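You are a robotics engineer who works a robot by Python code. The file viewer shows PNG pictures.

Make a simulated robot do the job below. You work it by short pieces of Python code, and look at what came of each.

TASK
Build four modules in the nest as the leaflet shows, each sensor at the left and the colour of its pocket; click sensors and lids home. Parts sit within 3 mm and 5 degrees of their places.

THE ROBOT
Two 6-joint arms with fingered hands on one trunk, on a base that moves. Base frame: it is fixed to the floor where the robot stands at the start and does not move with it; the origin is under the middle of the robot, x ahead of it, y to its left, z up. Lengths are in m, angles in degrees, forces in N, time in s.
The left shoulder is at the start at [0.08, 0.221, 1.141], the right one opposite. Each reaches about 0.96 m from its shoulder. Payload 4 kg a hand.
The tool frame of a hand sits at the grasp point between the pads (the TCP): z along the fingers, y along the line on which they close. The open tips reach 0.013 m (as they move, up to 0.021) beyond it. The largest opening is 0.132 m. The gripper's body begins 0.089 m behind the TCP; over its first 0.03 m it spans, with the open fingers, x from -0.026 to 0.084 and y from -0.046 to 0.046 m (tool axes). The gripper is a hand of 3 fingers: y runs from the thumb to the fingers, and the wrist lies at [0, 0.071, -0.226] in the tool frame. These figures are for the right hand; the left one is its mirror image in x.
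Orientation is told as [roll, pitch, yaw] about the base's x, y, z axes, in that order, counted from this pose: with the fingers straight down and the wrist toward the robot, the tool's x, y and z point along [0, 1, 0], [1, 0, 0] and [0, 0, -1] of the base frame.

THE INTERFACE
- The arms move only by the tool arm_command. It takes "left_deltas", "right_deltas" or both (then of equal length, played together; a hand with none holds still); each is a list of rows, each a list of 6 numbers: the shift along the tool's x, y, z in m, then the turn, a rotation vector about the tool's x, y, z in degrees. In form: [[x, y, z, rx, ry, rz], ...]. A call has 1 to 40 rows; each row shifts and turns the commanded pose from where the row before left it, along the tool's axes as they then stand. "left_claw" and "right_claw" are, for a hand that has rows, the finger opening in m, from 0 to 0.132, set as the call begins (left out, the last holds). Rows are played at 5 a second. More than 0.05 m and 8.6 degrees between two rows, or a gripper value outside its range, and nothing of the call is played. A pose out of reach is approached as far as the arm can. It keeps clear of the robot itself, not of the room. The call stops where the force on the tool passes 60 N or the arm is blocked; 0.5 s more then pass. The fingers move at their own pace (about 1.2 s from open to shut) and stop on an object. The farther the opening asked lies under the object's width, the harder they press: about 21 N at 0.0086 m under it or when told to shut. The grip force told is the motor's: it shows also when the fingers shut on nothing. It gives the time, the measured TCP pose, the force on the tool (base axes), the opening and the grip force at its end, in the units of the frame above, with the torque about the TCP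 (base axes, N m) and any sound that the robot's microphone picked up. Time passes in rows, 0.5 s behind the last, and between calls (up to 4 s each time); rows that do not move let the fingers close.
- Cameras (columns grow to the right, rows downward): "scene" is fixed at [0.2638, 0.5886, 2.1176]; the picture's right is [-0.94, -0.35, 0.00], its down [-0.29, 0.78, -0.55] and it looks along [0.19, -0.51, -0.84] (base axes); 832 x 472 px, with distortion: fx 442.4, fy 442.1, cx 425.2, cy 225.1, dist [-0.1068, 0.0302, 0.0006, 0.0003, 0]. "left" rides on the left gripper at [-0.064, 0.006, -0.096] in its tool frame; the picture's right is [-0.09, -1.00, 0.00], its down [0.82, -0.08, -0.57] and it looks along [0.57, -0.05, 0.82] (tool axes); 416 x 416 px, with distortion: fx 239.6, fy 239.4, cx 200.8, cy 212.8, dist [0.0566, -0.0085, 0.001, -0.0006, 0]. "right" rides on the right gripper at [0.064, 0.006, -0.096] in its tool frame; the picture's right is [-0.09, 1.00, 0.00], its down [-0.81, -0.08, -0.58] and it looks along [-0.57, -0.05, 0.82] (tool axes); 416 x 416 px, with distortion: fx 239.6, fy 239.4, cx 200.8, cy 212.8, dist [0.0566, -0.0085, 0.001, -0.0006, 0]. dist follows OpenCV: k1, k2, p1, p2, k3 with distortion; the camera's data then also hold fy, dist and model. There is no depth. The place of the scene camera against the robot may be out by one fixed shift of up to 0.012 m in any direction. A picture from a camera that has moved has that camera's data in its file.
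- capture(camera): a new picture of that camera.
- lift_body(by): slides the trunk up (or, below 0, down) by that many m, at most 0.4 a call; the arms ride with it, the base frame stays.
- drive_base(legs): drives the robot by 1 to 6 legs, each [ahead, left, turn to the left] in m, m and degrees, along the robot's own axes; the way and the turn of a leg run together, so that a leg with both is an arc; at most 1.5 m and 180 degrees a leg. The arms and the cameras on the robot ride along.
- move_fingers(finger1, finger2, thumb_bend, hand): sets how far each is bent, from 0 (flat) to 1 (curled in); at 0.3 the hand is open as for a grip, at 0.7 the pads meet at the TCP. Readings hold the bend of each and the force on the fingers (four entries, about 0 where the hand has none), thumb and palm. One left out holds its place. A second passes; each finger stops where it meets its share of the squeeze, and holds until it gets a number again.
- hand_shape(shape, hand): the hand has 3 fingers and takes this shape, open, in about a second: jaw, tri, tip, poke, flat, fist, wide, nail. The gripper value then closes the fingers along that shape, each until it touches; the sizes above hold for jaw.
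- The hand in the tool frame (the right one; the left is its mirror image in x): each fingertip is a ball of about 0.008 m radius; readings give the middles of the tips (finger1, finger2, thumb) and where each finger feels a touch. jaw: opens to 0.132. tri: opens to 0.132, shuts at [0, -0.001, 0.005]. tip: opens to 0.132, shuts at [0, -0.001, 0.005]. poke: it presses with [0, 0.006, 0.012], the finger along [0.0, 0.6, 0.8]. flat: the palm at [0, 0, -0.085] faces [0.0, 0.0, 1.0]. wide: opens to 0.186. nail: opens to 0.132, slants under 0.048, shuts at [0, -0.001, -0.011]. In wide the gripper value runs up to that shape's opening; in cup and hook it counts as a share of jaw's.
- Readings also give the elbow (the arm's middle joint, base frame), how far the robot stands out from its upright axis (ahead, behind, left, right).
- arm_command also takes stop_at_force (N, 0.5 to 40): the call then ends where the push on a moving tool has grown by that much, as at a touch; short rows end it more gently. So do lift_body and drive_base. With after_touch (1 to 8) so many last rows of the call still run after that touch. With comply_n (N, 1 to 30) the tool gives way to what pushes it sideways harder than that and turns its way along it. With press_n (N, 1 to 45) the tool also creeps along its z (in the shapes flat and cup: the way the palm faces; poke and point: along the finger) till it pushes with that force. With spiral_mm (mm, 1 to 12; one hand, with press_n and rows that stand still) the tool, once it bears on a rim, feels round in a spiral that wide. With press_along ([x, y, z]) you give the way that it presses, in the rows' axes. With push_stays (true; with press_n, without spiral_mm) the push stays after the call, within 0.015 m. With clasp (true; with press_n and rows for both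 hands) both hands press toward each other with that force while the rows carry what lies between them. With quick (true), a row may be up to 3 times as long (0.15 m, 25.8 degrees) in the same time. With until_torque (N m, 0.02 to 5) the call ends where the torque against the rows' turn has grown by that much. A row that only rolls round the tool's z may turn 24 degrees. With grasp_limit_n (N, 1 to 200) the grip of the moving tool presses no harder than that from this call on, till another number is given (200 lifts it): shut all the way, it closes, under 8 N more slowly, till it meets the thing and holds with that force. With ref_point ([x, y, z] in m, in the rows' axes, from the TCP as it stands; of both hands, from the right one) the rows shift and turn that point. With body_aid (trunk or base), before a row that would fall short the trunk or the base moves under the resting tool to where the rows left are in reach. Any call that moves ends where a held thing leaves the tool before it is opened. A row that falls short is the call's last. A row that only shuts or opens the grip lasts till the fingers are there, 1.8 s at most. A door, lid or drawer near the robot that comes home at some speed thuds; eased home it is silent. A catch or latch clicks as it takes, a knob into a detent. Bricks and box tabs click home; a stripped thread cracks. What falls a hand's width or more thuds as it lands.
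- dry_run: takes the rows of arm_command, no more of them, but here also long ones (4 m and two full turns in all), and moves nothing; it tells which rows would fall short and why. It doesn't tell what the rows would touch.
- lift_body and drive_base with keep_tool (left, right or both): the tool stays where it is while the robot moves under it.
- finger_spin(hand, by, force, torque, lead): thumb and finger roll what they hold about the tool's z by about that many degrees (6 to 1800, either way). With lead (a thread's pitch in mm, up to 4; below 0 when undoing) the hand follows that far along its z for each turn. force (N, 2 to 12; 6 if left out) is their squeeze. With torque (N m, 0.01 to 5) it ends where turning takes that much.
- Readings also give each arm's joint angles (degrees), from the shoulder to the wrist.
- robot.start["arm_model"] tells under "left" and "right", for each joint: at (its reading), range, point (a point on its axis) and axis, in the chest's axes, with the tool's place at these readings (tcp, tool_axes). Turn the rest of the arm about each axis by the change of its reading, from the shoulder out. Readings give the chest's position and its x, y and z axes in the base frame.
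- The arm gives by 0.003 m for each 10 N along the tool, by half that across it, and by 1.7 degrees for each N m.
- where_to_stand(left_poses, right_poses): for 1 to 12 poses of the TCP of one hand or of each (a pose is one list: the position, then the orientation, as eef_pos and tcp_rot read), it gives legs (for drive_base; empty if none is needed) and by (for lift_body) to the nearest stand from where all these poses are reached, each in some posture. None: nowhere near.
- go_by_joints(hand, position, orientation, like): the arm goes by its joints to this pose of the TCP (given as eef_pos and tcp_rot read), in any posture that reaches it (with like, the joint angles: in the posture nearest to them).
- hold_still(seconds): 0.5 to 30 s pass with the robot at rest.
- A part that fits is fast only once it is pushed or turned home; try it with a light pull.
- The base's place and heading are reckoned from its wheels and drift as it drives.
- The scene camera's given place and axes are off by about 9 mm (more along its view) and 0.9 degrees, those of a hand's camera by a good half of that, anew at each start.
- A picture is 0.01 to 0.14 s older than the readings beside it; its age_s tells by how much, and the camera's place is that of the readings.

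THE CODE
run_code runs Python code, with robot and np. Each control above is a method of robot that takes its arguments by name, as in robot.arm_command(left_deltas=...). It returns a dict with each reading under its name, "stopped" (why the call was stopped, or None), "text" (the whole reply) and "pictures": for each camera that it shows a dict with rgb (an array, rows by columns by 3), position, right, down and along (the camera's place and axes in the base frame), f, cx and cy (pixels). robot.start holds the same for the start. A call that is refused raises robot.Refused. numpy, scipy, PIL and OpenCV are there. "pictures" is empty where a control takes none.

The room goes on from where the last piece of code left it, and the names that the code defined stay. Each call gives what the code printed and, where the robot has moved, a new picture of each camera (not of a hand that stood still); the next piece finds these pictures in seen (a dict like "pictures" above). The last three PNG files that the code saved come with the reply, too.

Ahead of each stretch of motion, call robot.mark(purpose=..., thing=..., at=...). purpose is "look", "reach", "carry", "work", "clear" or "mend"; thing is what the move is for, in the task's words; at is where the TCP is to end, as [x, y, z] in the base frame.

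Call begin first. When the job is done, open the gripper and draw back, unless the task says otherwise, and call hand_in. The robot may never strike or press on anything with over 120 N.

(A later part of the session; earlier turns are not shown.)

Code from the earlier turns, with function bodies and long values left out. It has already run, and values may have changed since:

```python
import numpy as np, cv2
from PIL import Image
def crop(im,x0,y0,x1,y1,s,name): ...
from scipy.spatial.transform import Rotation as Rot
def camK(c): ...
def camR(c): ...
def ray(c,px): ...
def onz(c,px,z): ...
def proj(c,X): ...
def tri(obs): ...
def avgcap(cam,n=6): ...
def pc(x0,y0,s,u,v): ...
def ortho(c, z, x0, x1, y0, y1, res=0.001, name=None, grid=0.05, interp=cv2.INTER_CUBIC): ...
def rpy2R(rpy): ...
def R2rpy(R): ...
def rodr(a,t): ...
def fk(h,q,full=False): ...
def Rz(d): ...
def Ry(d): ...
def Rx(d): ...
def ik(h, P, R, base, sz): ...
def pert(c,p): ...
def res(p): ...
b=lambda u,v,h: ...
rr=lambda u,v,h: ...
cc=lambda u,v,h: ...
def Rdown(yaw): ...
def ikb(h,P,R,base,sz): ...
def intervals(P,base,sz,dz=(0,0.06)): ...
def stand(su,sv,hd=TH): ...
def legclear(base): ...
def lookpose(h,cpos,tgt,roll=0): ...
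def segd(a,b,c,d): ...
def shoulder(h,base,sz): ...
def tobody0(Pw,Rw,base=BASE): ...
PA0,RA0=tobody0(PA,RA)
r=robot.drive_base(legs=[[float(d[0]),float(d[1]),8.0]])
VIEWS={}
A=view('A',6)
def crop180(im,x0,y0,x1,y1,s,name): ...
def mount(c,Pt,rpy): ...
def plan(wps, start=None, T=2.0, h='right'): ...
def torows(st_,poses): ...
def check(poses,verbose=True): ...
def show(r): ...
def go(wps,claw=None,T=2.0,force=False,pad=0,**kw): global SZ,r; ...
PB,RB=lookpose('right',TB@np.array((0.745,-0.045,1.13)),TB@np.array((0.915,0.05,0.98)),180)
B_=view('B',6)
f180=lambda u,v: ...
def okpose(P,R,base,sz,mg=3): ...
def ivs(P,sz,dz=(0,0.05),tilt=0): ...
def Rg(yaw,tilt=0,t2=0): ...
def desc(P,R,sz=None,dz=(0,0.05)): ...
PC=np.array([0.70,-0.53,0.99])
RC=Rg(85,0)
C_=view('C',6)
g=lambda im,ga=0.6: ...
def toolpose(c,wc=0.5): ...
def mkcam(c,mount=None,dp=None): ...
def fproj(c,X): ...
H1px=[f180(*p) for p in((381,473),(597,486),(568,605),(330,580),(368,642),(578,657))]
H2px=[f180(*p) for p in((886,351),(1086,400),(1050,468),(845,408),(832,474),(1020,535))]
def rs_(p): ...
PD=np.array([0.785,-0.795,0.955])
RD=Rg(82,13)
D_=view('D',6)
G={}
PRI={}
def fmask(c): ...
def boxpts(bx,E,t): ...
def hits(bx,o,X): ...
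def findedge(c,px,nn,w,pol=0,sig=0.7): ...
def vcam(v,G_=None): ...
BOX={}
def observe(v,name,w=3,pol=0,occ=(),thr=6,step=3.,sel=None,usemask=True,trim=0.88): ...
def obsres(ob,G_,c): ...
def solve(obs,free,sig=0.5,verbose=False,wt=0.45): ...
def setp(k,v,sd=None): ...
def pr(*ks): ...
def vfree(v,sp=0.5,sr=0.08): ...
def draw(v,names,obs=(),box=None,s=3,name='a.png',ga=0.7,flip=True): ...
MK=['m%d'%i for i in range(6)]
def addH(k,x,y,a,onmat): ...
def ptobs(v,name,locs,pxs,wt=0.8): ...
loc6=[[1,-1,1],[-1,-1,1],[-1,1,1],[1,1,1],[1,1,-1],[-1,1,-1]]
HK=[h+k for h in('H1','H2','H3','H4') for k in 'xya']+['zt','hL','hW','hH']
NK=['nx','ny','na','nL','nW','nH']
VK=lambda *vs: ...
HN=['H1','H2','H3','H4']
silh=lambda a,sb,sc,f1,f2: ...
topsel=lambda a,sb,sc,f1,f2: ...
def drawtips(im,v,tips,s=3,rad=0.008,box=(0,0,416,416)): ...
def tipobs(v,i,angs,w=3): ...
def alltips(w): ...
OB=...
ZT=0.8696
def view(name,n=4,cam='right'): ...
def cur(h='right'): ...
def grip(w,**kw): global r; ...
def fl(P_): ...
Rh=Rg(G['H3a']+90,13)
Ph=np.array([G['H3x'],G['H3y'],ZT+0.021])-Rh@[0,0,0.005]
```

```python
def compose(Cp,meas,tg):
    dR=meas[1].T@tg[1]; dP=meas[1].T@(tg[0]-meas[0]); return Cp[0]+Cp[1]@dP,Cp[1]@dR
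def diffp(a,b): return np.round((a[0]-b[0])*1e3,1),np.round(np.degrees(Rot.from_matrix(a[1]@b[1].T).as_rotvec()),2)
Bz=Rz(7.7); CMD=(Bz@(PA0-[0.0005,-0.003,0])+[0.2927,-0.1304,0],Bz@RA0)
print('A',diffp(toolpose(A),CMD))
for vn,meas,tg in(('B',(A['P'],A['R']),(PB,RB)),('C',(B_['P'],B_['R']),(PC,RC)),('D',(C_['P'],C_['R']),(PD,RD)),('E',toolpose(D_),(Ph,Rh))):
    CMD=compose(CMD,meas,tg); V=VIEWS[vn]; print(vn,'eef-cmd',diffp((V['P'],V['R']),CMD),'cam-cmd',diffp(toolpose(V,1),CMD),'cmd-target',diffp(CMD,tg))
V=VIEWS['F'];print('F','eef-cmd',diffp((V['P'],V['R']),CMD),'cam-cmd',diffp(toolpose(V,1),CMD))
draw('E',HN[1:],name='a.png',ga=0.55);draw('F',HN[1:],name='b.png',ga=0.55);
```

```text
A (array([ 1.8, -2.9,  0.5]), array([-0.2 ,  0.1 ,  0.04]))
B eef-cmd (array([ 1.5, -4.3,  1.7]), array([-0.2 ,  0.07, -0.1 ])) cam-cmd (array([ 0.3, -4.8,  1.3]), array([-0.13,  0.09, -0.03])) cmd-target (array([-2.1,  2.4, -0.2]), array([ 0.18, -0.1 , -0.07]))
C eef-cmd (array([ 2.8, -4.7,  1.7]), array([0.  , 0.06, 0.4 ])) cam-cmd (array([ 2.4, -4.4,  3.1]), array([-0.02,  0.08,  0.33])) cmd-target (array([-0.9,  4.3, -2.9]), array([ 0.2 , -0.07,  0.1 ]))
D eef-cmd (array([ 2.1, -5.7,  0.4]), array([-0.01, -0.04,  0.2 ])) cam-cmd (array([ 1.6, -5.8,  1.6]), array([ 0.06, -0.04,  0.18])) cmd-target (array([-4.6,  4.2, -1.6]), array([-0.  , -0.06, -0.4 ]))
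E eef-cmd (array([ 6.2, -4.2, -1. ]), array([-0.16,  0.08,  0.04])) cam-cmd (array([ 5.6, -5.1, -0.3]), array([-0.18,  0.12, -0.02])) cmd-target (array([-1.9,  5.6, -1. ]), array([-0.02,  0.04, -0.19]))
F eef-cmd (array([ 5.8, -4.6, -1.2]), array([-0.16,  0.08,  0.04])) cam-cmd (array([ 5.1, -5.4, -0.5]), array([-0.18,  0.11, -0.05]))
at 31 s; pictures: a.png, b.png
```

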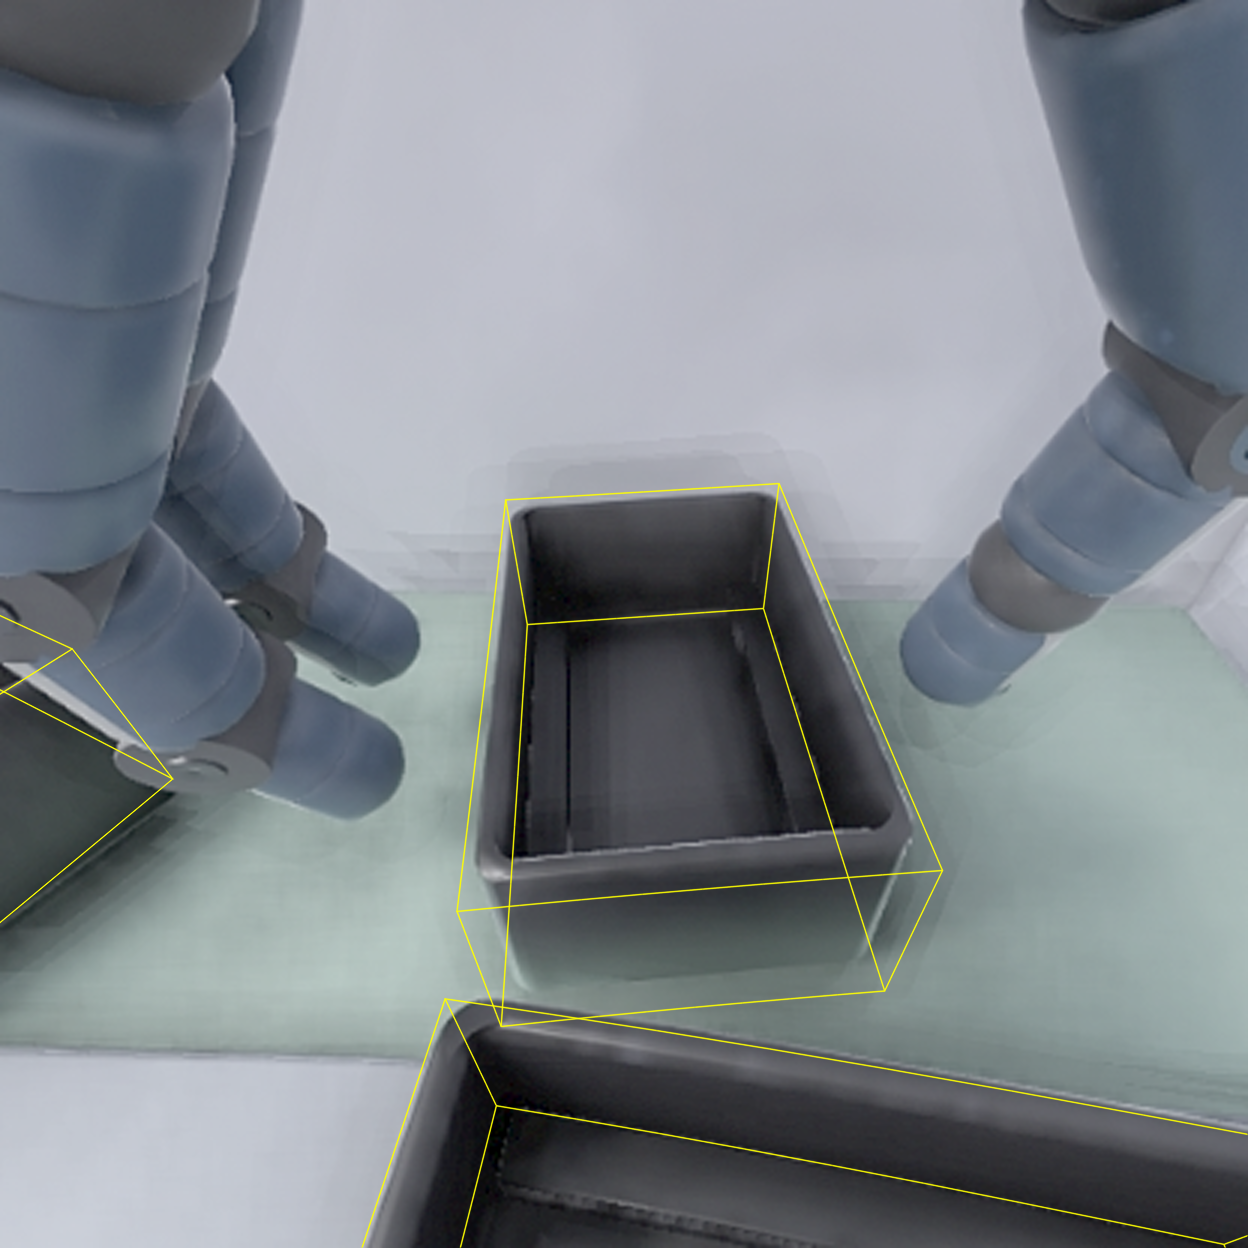

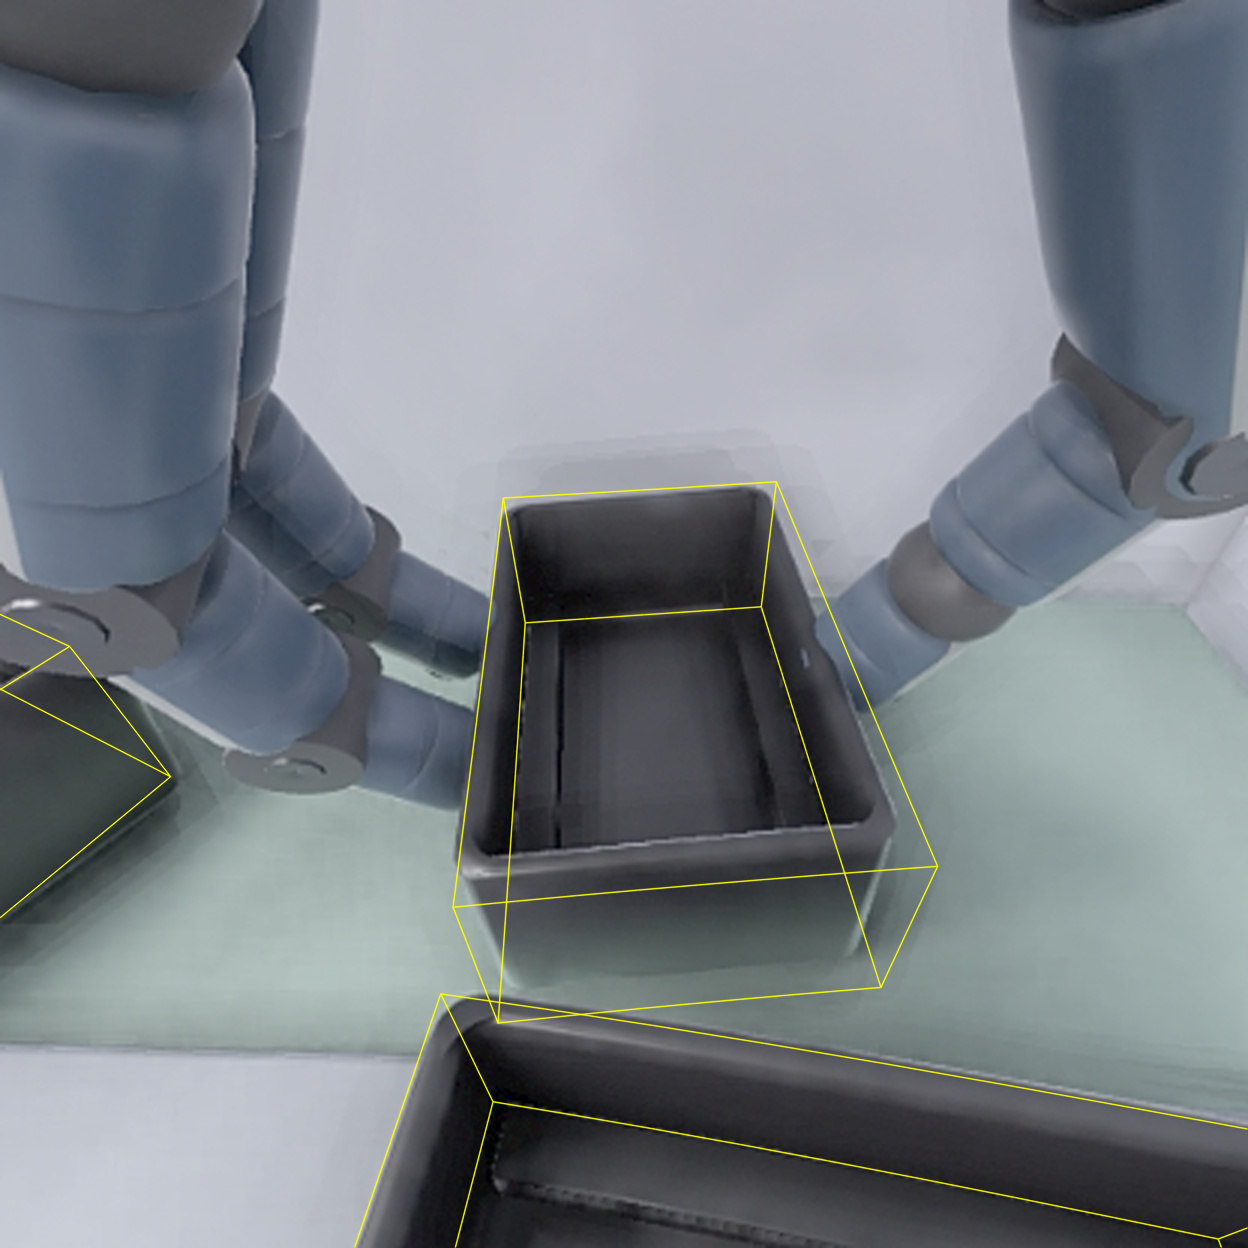

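```python
setp('mat',0.004,0.003); setp('hrb',0.001,0.0005)
PO=[ptobs('E','H3',[[1,1,1],[1,-1,1],[-1,-1,1],[-1,1,1],[-1,-1,-1],[-1,1,-1]],[f180(*p) for p in((507,508),(772,489),(918,842),(472,880),(868,955),(515,988))],2)]
solve(OB+PO,MK+HK+['hrb','mat','tr','tz']+NK+VK('A','B','C','D','E'))
def nearrim(a,sb,sc,f1,f2): return (a==1 and sb==-1 and sc==-1)
for it,w in enumerate((4,2.5,1.5)):
    OB=[observe('C',k,w,1,HN,sel=silh,trim=.8) for k in('H1','H2')]+[observe(v,k,w,1,HN,sel=silh,trim=.8,thr=4) for v in 'DE' for k in('H2','H3','H4')]+[observe(v,'nest',w,0,sel=topsel,step=6) for v in'AB']+alltips(w)
    OB+=[tipobs('E',0,np.arange(-140,-20,10),w),tipobs('E',1,np.arange(-140,-20,10),w),tipobs('E',2,np.arange(0,130,10),w)]
    solve(OB+(PO if it==0 else []),MK+HK+['hrb','mat','tr','tz']+NK+VK('A','B','C','D','E'),verbose=it==2)
pr(*MK,'tr','tz');pr(*HK,'hrb','mat');pr(*NK)
for v in 'ABCDE': print(v,np.round([G[k] for k in vfree(v)],2))
draw('C',HN[:2],OB,name='a.png',ga=0.55);draw('D',HN[1:],OB,name='b.png',ga=0.55);draw('E',HN[1:],OB,name='c.png',ga=0.55);
```

```text
A nest:106/0.11
B nest:29/0.09
C H1:72/0.14 H2:61/0.57 tip0:11/0.98 tip1:9/0.44 tip2:13/0.21
D H2:34/0.34 H3:73/0.11 H4:115/0.13 tip1:12/0.22 tip2:14/0.65
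E H2:23/0.61 H3:147/0.14 H4:50/0.14 tip0:12/1.33 tip1:12/0.39 tip2:13/0.33
m0=-0.2709(0.1777)  m1=-0.6387(0.1763)  m2=-0.8153(0.1385)  m3=-4.5082(0.4047)  m4=0.0550(0.5257)  m5=-1.3025(1.0845)  tr=0.0082(0.0002)  tz=0.0001(0.0009)
H1x=0.8140(0.0010)  H1y=-0.4834(0.0008)  H1a=75.1634(0.6280)  H2x=0.8529(0.0008)  H2y=-0.6785(0.0007)  H2a=48.6680(0.4654)  H3x=0.8331(0.0007)  H3y=-0.8121(0.0004)  H3a=-7.1441(0.2319)  H4x=0.7450(0.0006)  H4y=-0.8078(0.0005)  H4a=69.7071(0.1967)  zt=0.8664(0.0013)  hL=0.0804(0.0005)  hW=0.0535(0.0003)  hH=0.0306(0.0007)  hrb=0.0009(0.0005)  mat=0.0047(0.0005)
nx=0.7036(0.0010)  ny=-0.0043(0.0017)  na=80.3632(0.1862)  nL=0.2469(0.0020)  nW=0.1986(0.0012)  nH=0.0079(0.0016)
A [ 0.01 -0.    0.01  0.01 -0.    0.  ]
B [ 0.   -0.   -0.01 -0.01  0.   -0.  ]
C [ 0.04  0.01  0.02  0.1   0.27 -0.29]
D [-0.04  0.02 -0.05  0.34 -0.34 -0.21]
E [ 0.01 -0.04  0.05 -0.44  0.06  0.49]
at 31 s; pictures: a.png, b.png, c.png
```

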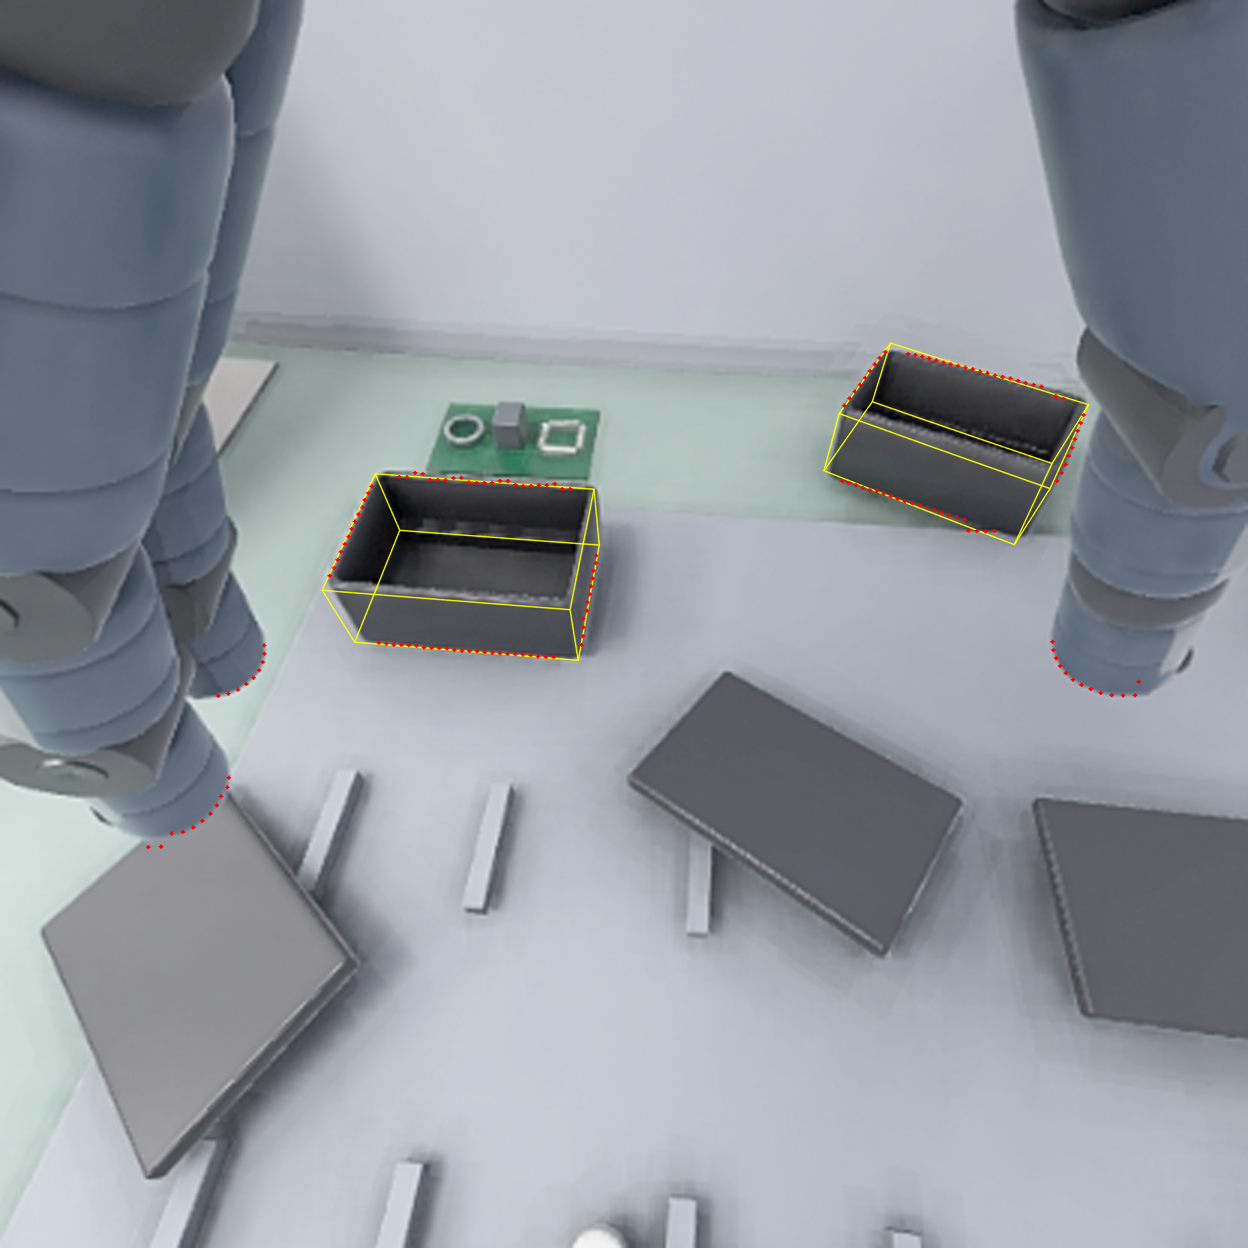

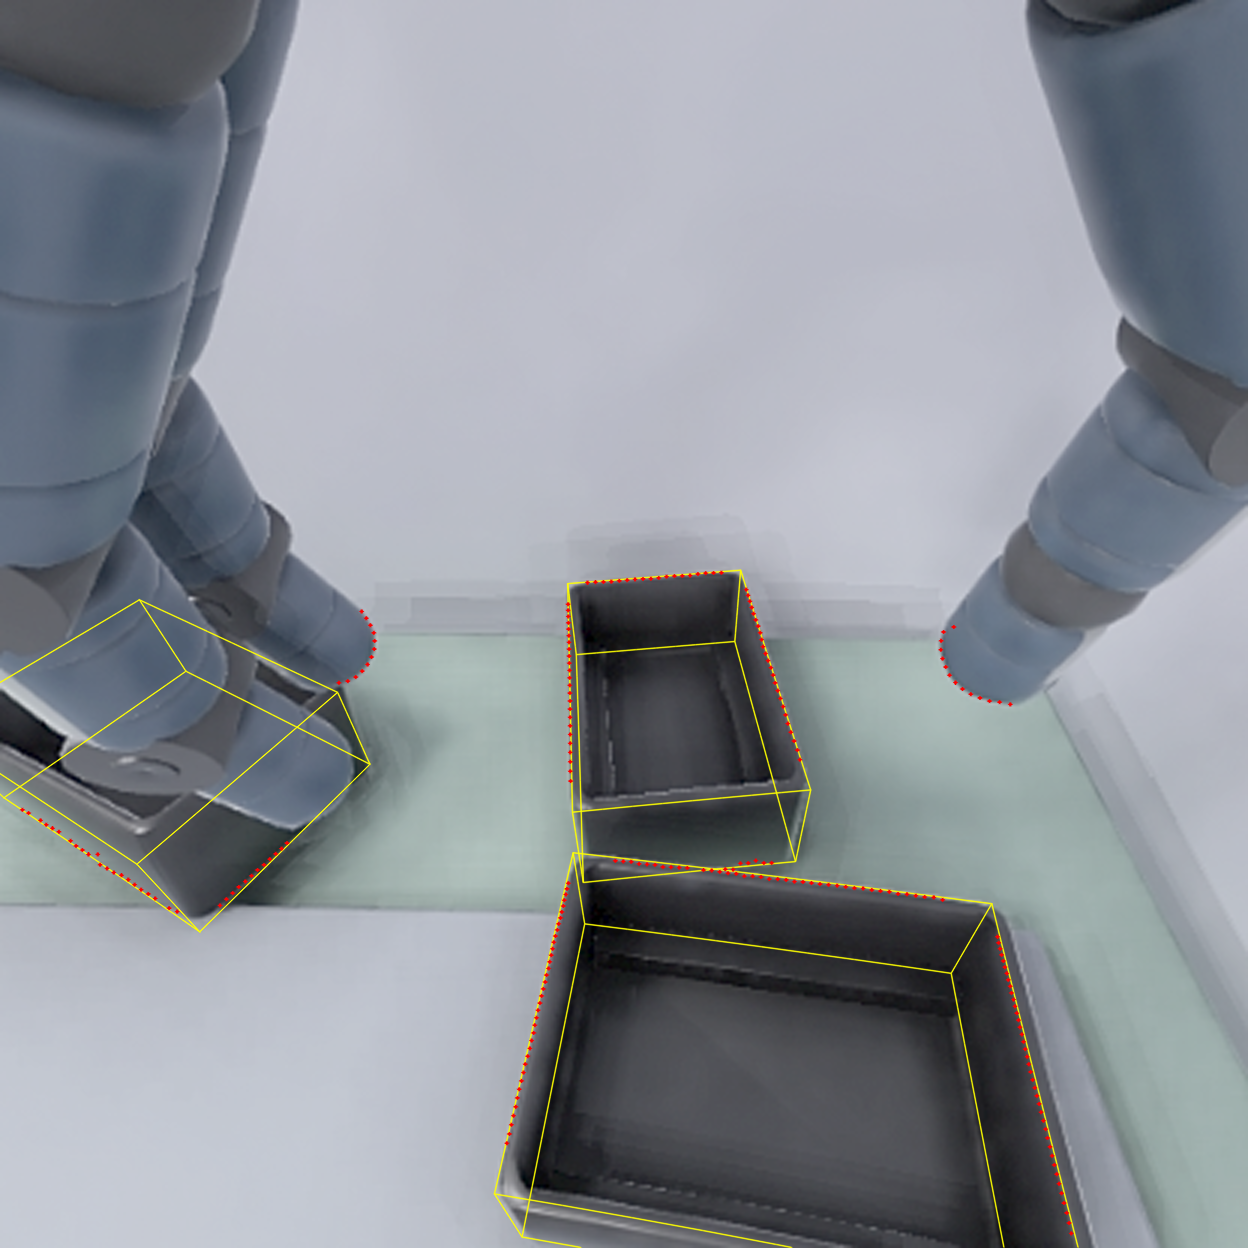

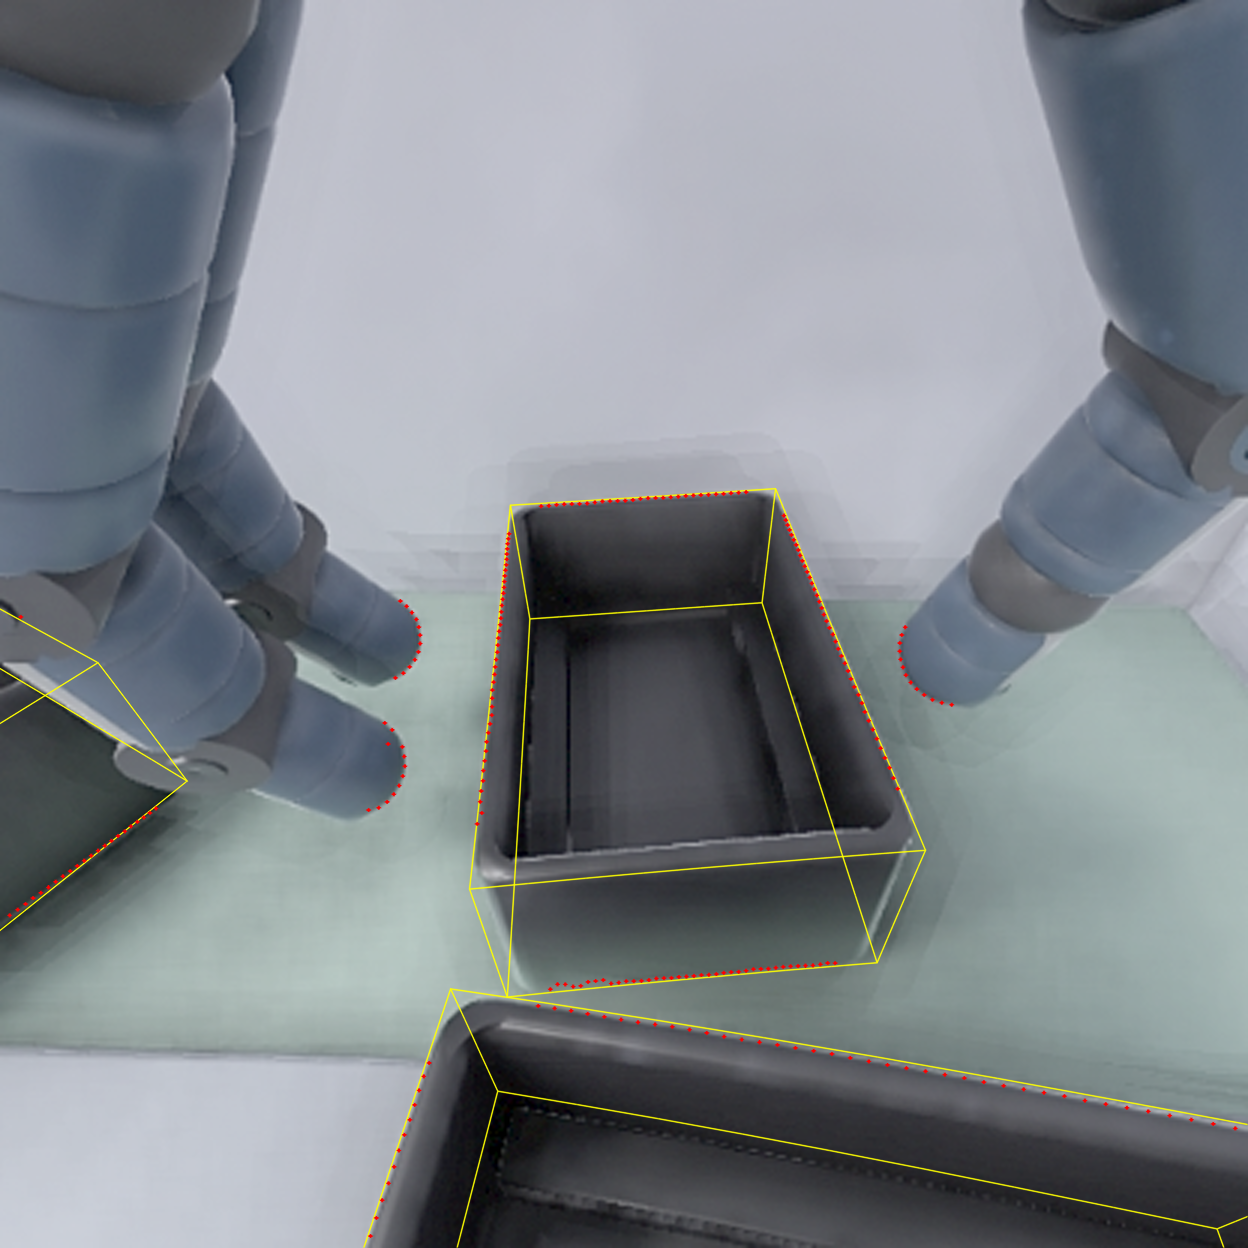

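```python
for k,sd in(('H2r',2),('H2p',2)): setp(k,0,sd)
setp('H2z',0.001,0.001)
BOX['H2']=lambda G,c:(np.array([G['H2x'],G['H2y'],G['zt']+G['H2z']+G['hH']/2]),Rz(G['H2a'])@Ry(G['H2p'])@Rx(G['H2r']),(G['hL']/2,G['hW']/2,G['hH']/2),G['hrb'])
HK2=HK+['hrb','mat','tr','tz','H2r','H2p','H2z']
def obs1(w):
    return [observe('C',k,w,1,HN,sel=silh,trim=.8) for k in('H1','H2')]+[observe(v,k,w,1,HN,sel=silh,trim=.8,thr=4) for v in 'DE' for k in('H2','H3','H4')]+[observe(v,'nest',w,0,sel=topsel,step=6) for v in'AB']+alltips(w)+[tipobs('E',0,np.arange(-140,-20,10),w),tipobs('E',1,np.arange(-140,-20,10),w),tipobs('E',2,np.arange(0,130,10),w)]
PO=[ptobs('C','H1',loc6,H1px,0.7),ptobs('C','H2',loc6,H2px,0.7)]
for it,w in enumerate((3,2,1.5)):
    OB=obs1(w); solve(OB,MK+HK2+NK+VK('A','B','C','D','E'),verbose=it==2)
pr(*MK);pr(*HK2);pr(*NK)
ca=vcam('A'); zn=G['zt']+G['nH']
_=ortho(dict(ca),zn,0.57,0.83,-0.16,0.15,0.00025,'a.png',0.02)
crop(A['rgb'],180,95,280,200,10,'b.png')
crop(B_['rgb'],285,0,416,125,8,'c.png')
```

```text
A nest:106/0.11
B nest:29/0.08
C H1:72/0.18 H2:57/0.21 tip0:11/1.27 tip1:9/0.34 tip2:13/0.25
D H2:36/0.34 H3:73/0.14 H4:115/0.11 tip1:12/0.25 tip2:14/0.56
E H2:22/0.12 H3:147/0.12 H4:50/0.15 tip0:12/1.22 tip1:12/0.23 tip2:13/0.42
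m0=-0.3104(0.1790)  m1=-0.7116(0.1791)  m2=-0.6950(0.1489)  m3=-4.4530(0.4115)  m4=0.0637(0.5412)  m5=-1.2652(1.0826)
H1x=0.8155(0.0011)  H1y=-0.4838(0.0009)  H1a=74.9088(0.6546)  H2x=0.8532(0.0008)  H2y=-0.6798(0.0007)  H2a=46.9640(0.5725)  H3x=0.8341(0.0008)  H3y=-0.8123(0.0004)  H3a=-7.2647(0.2407)  H4x=0.7451(0.0006)  H4y=-0.8077(0.0005)  H4a=69.5690(0.2057)  zt=0.8647(0.0013)  hL=0.0808(0.0006)  hW=0.0539(0.0004)  hH=0.0316(0.0007)  hrb=0.0010(0.0005)  mat=0.0048(0.0005)  tr=0.0082(0.0002)  tz=0.0002(0.0009)  H2r=1.7886(0.6936)  H2p=4.1196(0.8739)  H2z=0.0014(0.0007)
nx=0.7042(0.0010)  ny=-0.0035(0.0017)  na=80.2434(0.1933)  nL=0.2477(0.0020)  nW=0.1991(0.0012)  nH=0.0092(0.0017)
at 31 s; pictures: a.png, b.png, c.png
```

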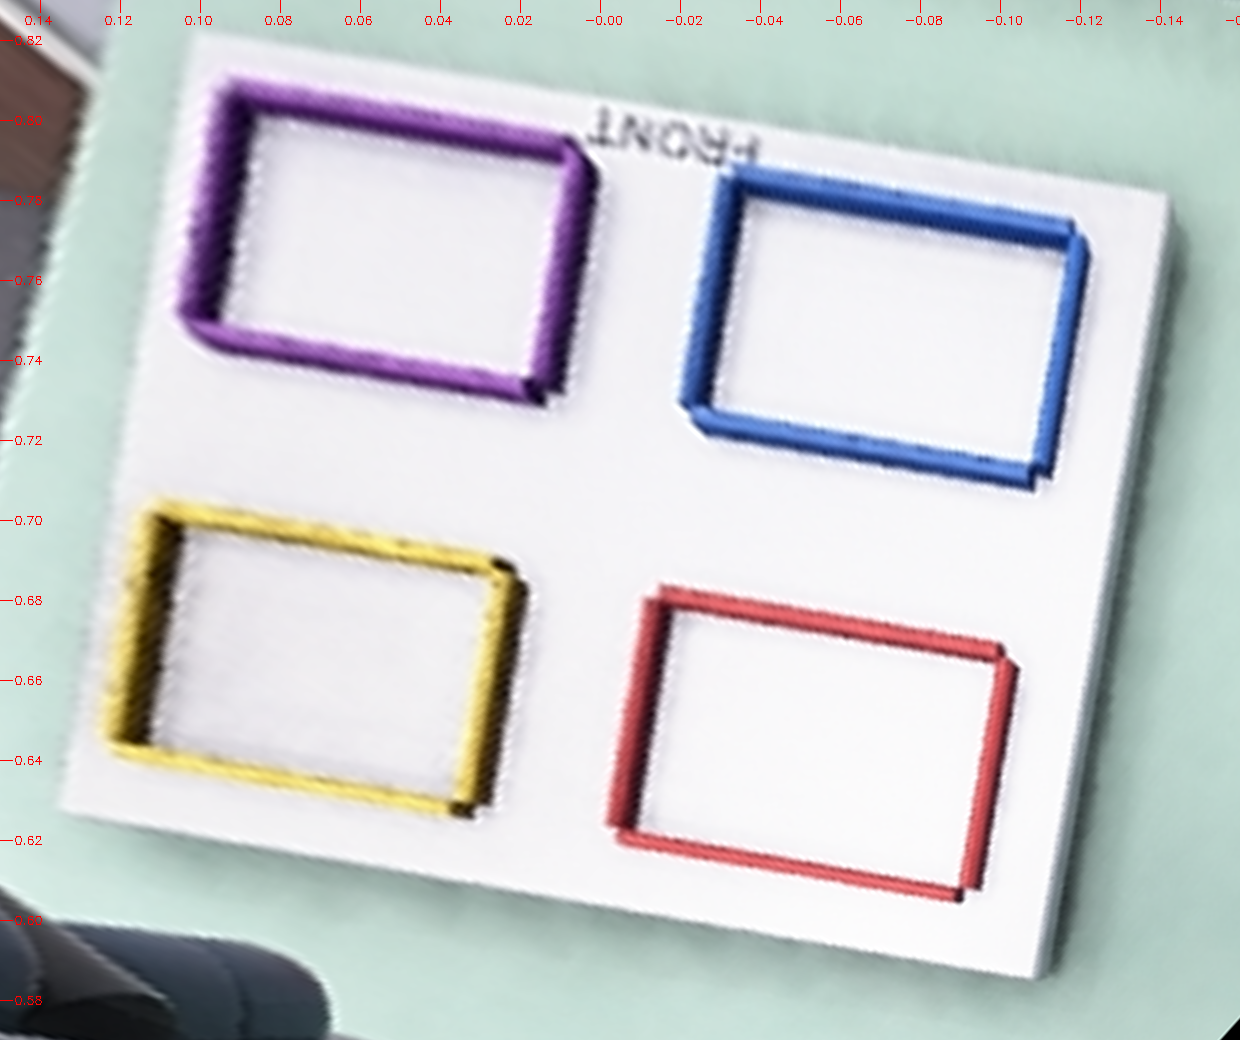

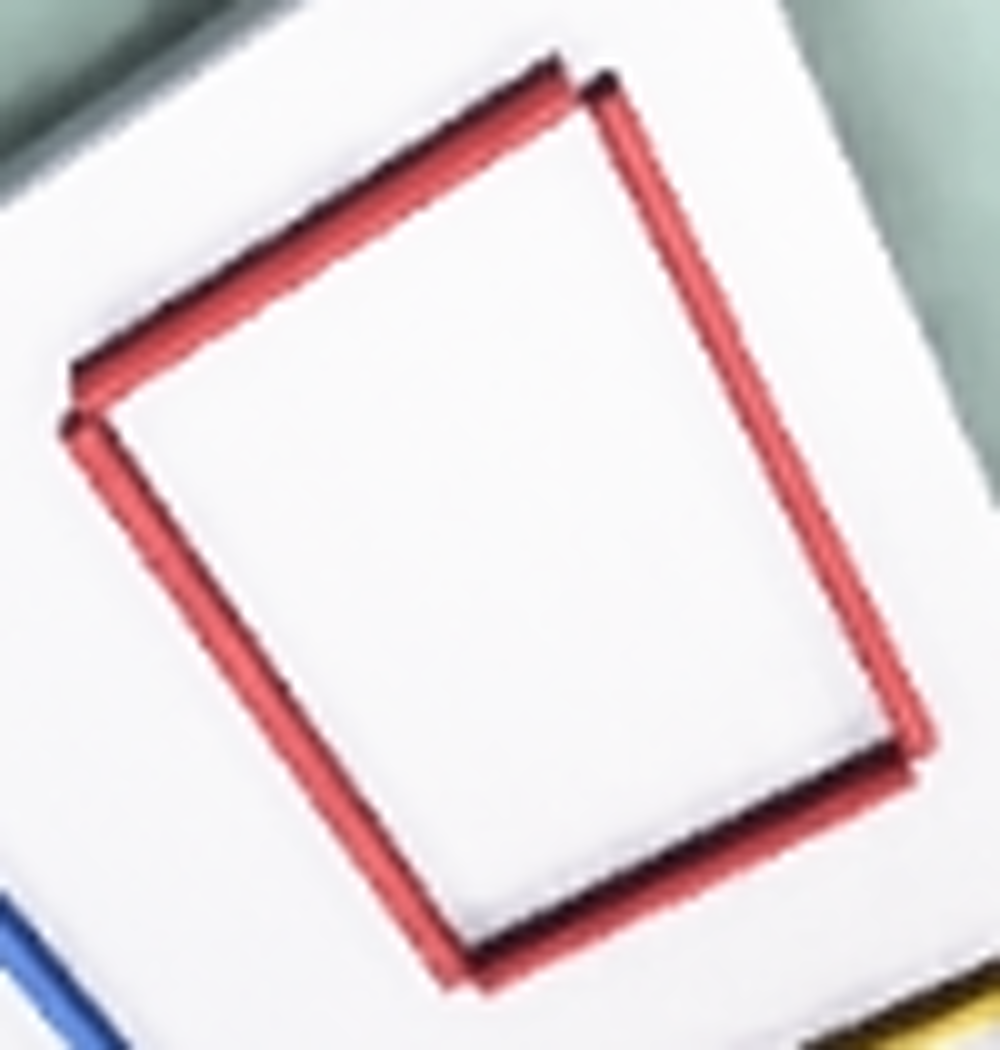

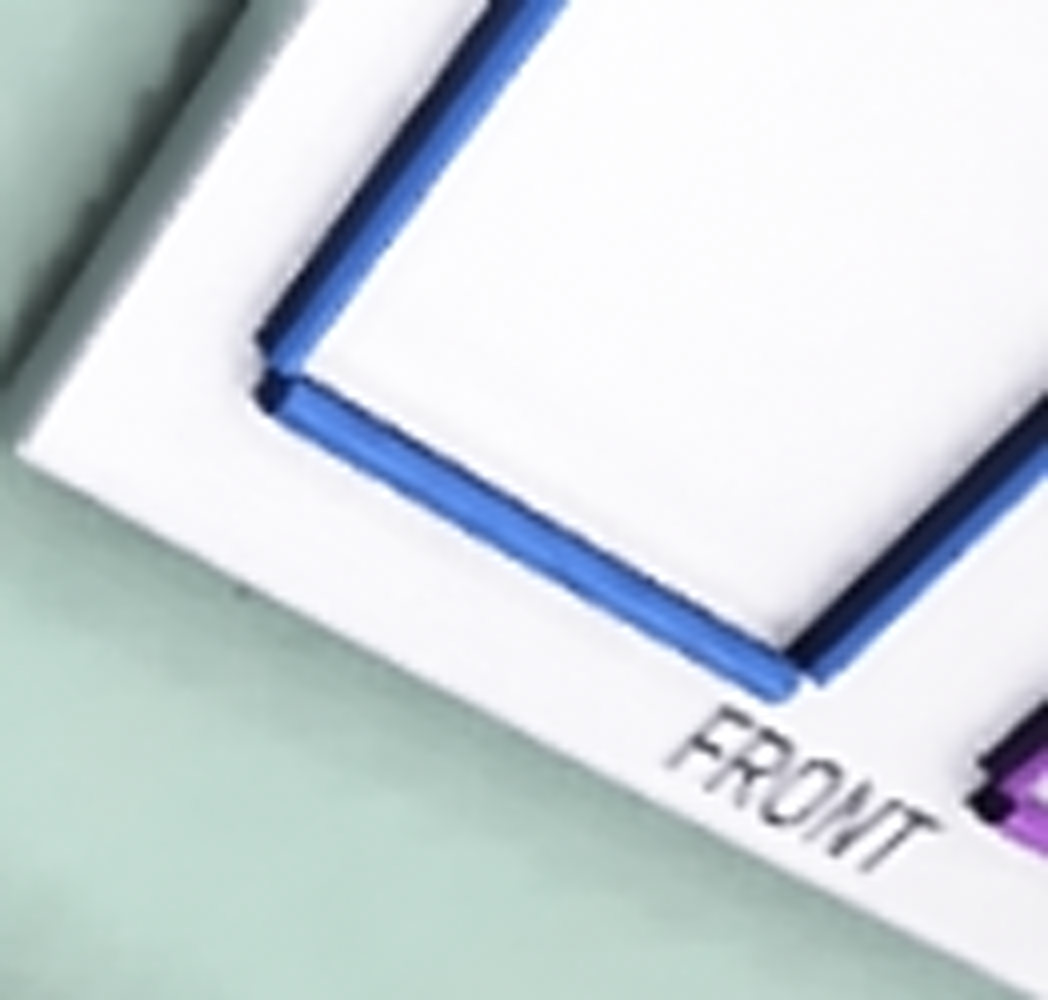

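```python
setp('pv',0.1235,0.003);setp('pu',0.102,0.003);setp('pL',0.084,0.002);setp('pW',0.056,0.002);setp('rw',0.003,0.001);setp('rh',0.0045,0.001);setp('pov',0,0.002);setp('pou',0,0.002)
# nest local: x along the long side (robot's left), y toward the robot
PK={'Pp':(1,-1),'Pb':(-1,-1),'Py':(1,1),'Pr':(-1,1)}
def pocket(k,G_=None):
    G_=G_ or G; a,b=PK[k]; return np.array([G_['nx'],G_['ny'],G_['zt']+G_['nH']])+Rz(G_['na'])@np.array([a*G_['pv']/2+G_['pov'],b*G_['pu']/2+G_['pou'],0])
RID=[]
def mkrid(k,j):
    def f(G_,c):
        R=Rz(G_['na']+90*j); d,l=(G_['pW'],G_['pL']) if j%2==0 else (G_['pL'],G_['pW'])
        return pocket(k,G_)+R@np.array([0,d/2+G_['rw']/2,G_['rh']/2]),R,(l/2,G_['rw']/2,G_['rh']/2),0.0003
    return f
for k in PK:
    for j in range(4): BOX[k+str(j)]=mkrid(k,j); RID.append(k+str(j))
rsel=lambda a,sb,sc,f1,f2:(f1!=f2) and a==0
def nestobs(v,w,occ=(),rid=None):
    return [observe(v,'nest',w,0,occ,sel=topsel,step=8)]+[observe(v,k,w,np.array([1,1,1.])/3,list(occ)+RID,sel=rsel,step=8,trim=0.8,thr=12) for k in (rid or RID)]
NK2=NK+['pv','pu','pL','pW','rw','rh','pov','pou']
for w in(3,2,1.5):
    ON=nestobs('A',w)+nestobs('B',w); OB=[o for o in obs1(1.5) if o and o['name']!='nest']
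    solve(OB+ON,MK+HK2+NK2+VK('A','B','C','D','E'))
pr(*MK);pr(*HK2);pr(*NK2)
draw('A',RID,ON,box=(90,60,330,290),s=5,name='a.png',ga=1);
for k in PK: print(k,np.round(pocket(k),4))
```

```text
m0=-0.2654(0.1616)  m1=-0.7597(0.1574)  m2=-0.5967(0.1439)  m3=-4.3963(0.3920)  m4=0.3321(0.4967)  m5=-1.2550(1.0691)
H1x=0.8155(0.0011)  H1y=-0.4840(0.0008)  H1a=74.8218(0.6577)  H2x=0.8535(0.0008)  H2y=-0.6799(0.0007)  H2a=46.7485(0.5762)  H3x=0.8339(0.0008)  H3y=-0.8122(0.0004)  H3a=-7.3731(0.2346)  H4x=0.7451(0.0006)  H4y=-0.8074(0.0005)  H4a=69.4619(0.2013)  zt=0.8649(0.0013)  hL=0.0805(0.0006)  hW=0.0537(0.0004)  hH=0.0318(0.0007)  hrb=0.0009(0.0005)  mat=0.0049(0.0005)  tr=0.0082(0.0002)  tz=0.0002(0.0009)  H2r=1.6897(0.6949)  H2p=4.0506(0.8909)  H2z=0.0012(0.0007)
nx=0.7044(0.0010)  ny=-0.0040(0.0015)  na=80.1281(0.1712)  nL=0.2473(0.0018)  nW=0.1990(0.0011)  nH=0.0098(0.0015)  pv=0.1237(0.0009)  pu=0.1041(0.0006)  pL=0.0829(0.0006)  pW=0.0561(0.0005)  rw=0.0041(0.0003)  rh=0.0058(0.0005)  pov=0.0007(0.0005)  pou=-0.0003(0.0002)
Pp [0.7667 0.0486 0.8747]
Pb [ 0.7455 -0.0733  0.8747]
Py [0.6641 0.0664 0.8747]
Pr [ 0.6429 -0.0554  0.8747]
at 31 s; pictures: a.png
```

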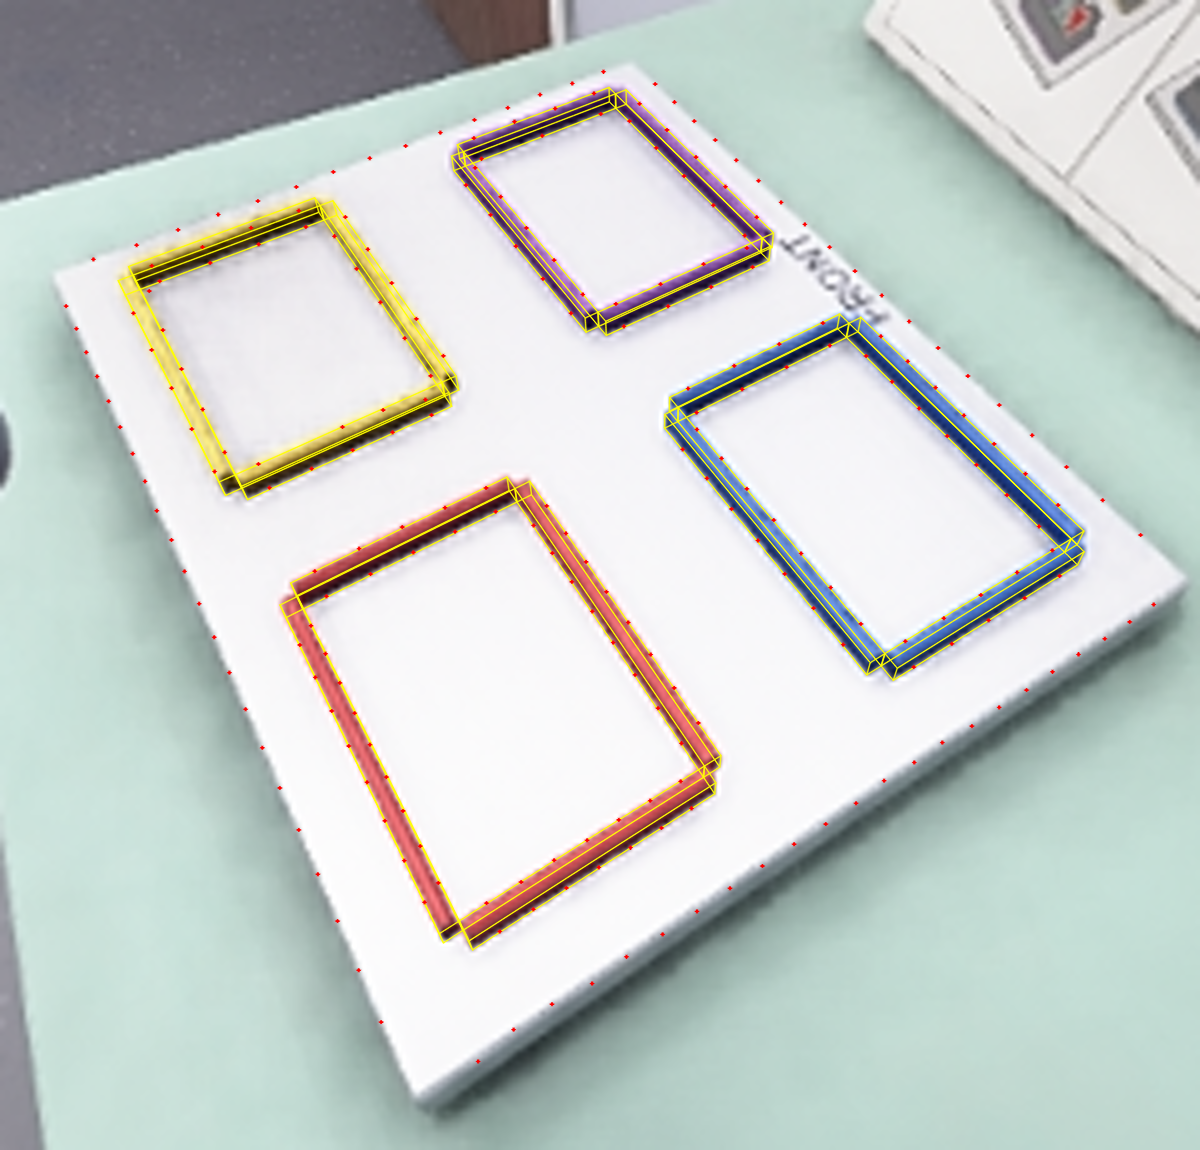

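```python
ZT=G['zt']
HOLD={}
def hold(name,v,cen,R,dims,sp=(2,2,0.7),sr=(0.7,0.7,2)):
    # object pose fixed in the tool frame, with small free corrections in the object's own axes
    c=vcam(v); HOLD[name]=(c['Rt'].T@(cen-c['Pt']),c['Rt'].T@R)
    for i in range(3): setp('%s_t%d'%(name,i),0,sp[i]); setp('%s_r%d'%(name,i),0,sr[i])
    def f(G_,c):
        t,R_=inhand(name,G_); h,rb=dims(G_); return c['Pt']+c['Rt']@t,c['Rt']@R_,h,rb
    BOX[name]=f
def inhand(name,G_=None):
    G_=G_ or G; t,R_=HOLD[name]
    return t+R_@np.array([G_['%s_t%d'%(name,i)] for i in range(3)])*1e-3, R_@Rot.from_rotvec(np.radians([G_['%s_r%d'%(name,i)] for i in range(3)])).as_matrix()
IK_=lambda n:['%s_%s%d'%(n,a,i) for a in'tr' for i in range(3)]
def toolfor(name,cen,R):
    t,R_=inhand(name); Rt=R@R_.T; return cen-Rt@t,Rt
hdims=lambda G_:((G_['hL']/2,G_['hW']/2,G_['hH']/2),G_['hrb'])
b3=BOX['H3'](G,None); hold('h3','F',b3[0],b3[1],hdims)
for w in(6,3,1.5):
    O=[observe('F','h3',w,1,sel=silh,trim=.8,thr=4)]; solve(O,IK_('h3'))
pr(*IK_('h3')); print(inhand('h3'))
Pt_,Rt_=toolfor('h3',pocket('Pp')+[0,0,G['hH']/2],Rz(G['na'])); print(Pt_,R2rpy(Rt_))
P0,R0c=cur()
robot.mark(purpose='carry',thing='first housing to the purple pocket',at=fl(Pt_))
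go([(P0+[-0.008,0.002,0.06],R0c,0.025),(np.array([0.735,-0.62,0.985]),Rg(100,13)),(np.array([0.70,-0.25,0.975]),Rg(145,13)),(Pt_+[-0.005,-0.02,0.055],Rt_),(Pt_+[0,0,0.022],Rt_,0.02)],pad=1)
view('G');
```

```text
h3_t0=0.0889(0.1330)  h3_t1=1.3736(0.1145)  h3_t2=0.2003(0.2428)  h3_r0=-0.5324(0.4970)  h3_r1=0.0286(0.3890)  h3_r2=-0.3346(0.2388)
(array([-1.35956079e-03,  6.43663880e-05,  1.33160214e-02]), array([[-9.74703103e-01,  1.90923402e-04, -2.23503523e-01],
       [-1.09598360e-03,  9.99983529e-01,  5.63382115e-03],
       [ 2.23500917e-01,  5.73625916e-03, -9.74686840e-01]]))
[0.76605987 0.04431221 0.90323732] [-12.91510403  -0.32279588 170.19088834]
rows 26 joint margin 19.8 max joint step 10.8 wall 0.056 q_end [ -42.   10.    0.   85.  -31.  -66. -110.]
t 34.1 stopped None | P [0.7125, -0.4111, 0.9799] rpy [-12.6, -0.1, 124.9] F [-0.4, -0.4, -0.2] M [0.01, 0.03, 0.0] open 0.0501 grip 20.9 ff [10.2, 10.2, 0.1, 0.0, 20.8, 0.0]
   > right hand out of reach, approached as far as the arm can: row 13 (row 13: the arm would meet the robot's body; short by 0.004 m and 0.0 degrees)
   > right joints allow a turn about the tool's z of: [70.0, 0.0]
at 34 s; pictures: scene, right
```

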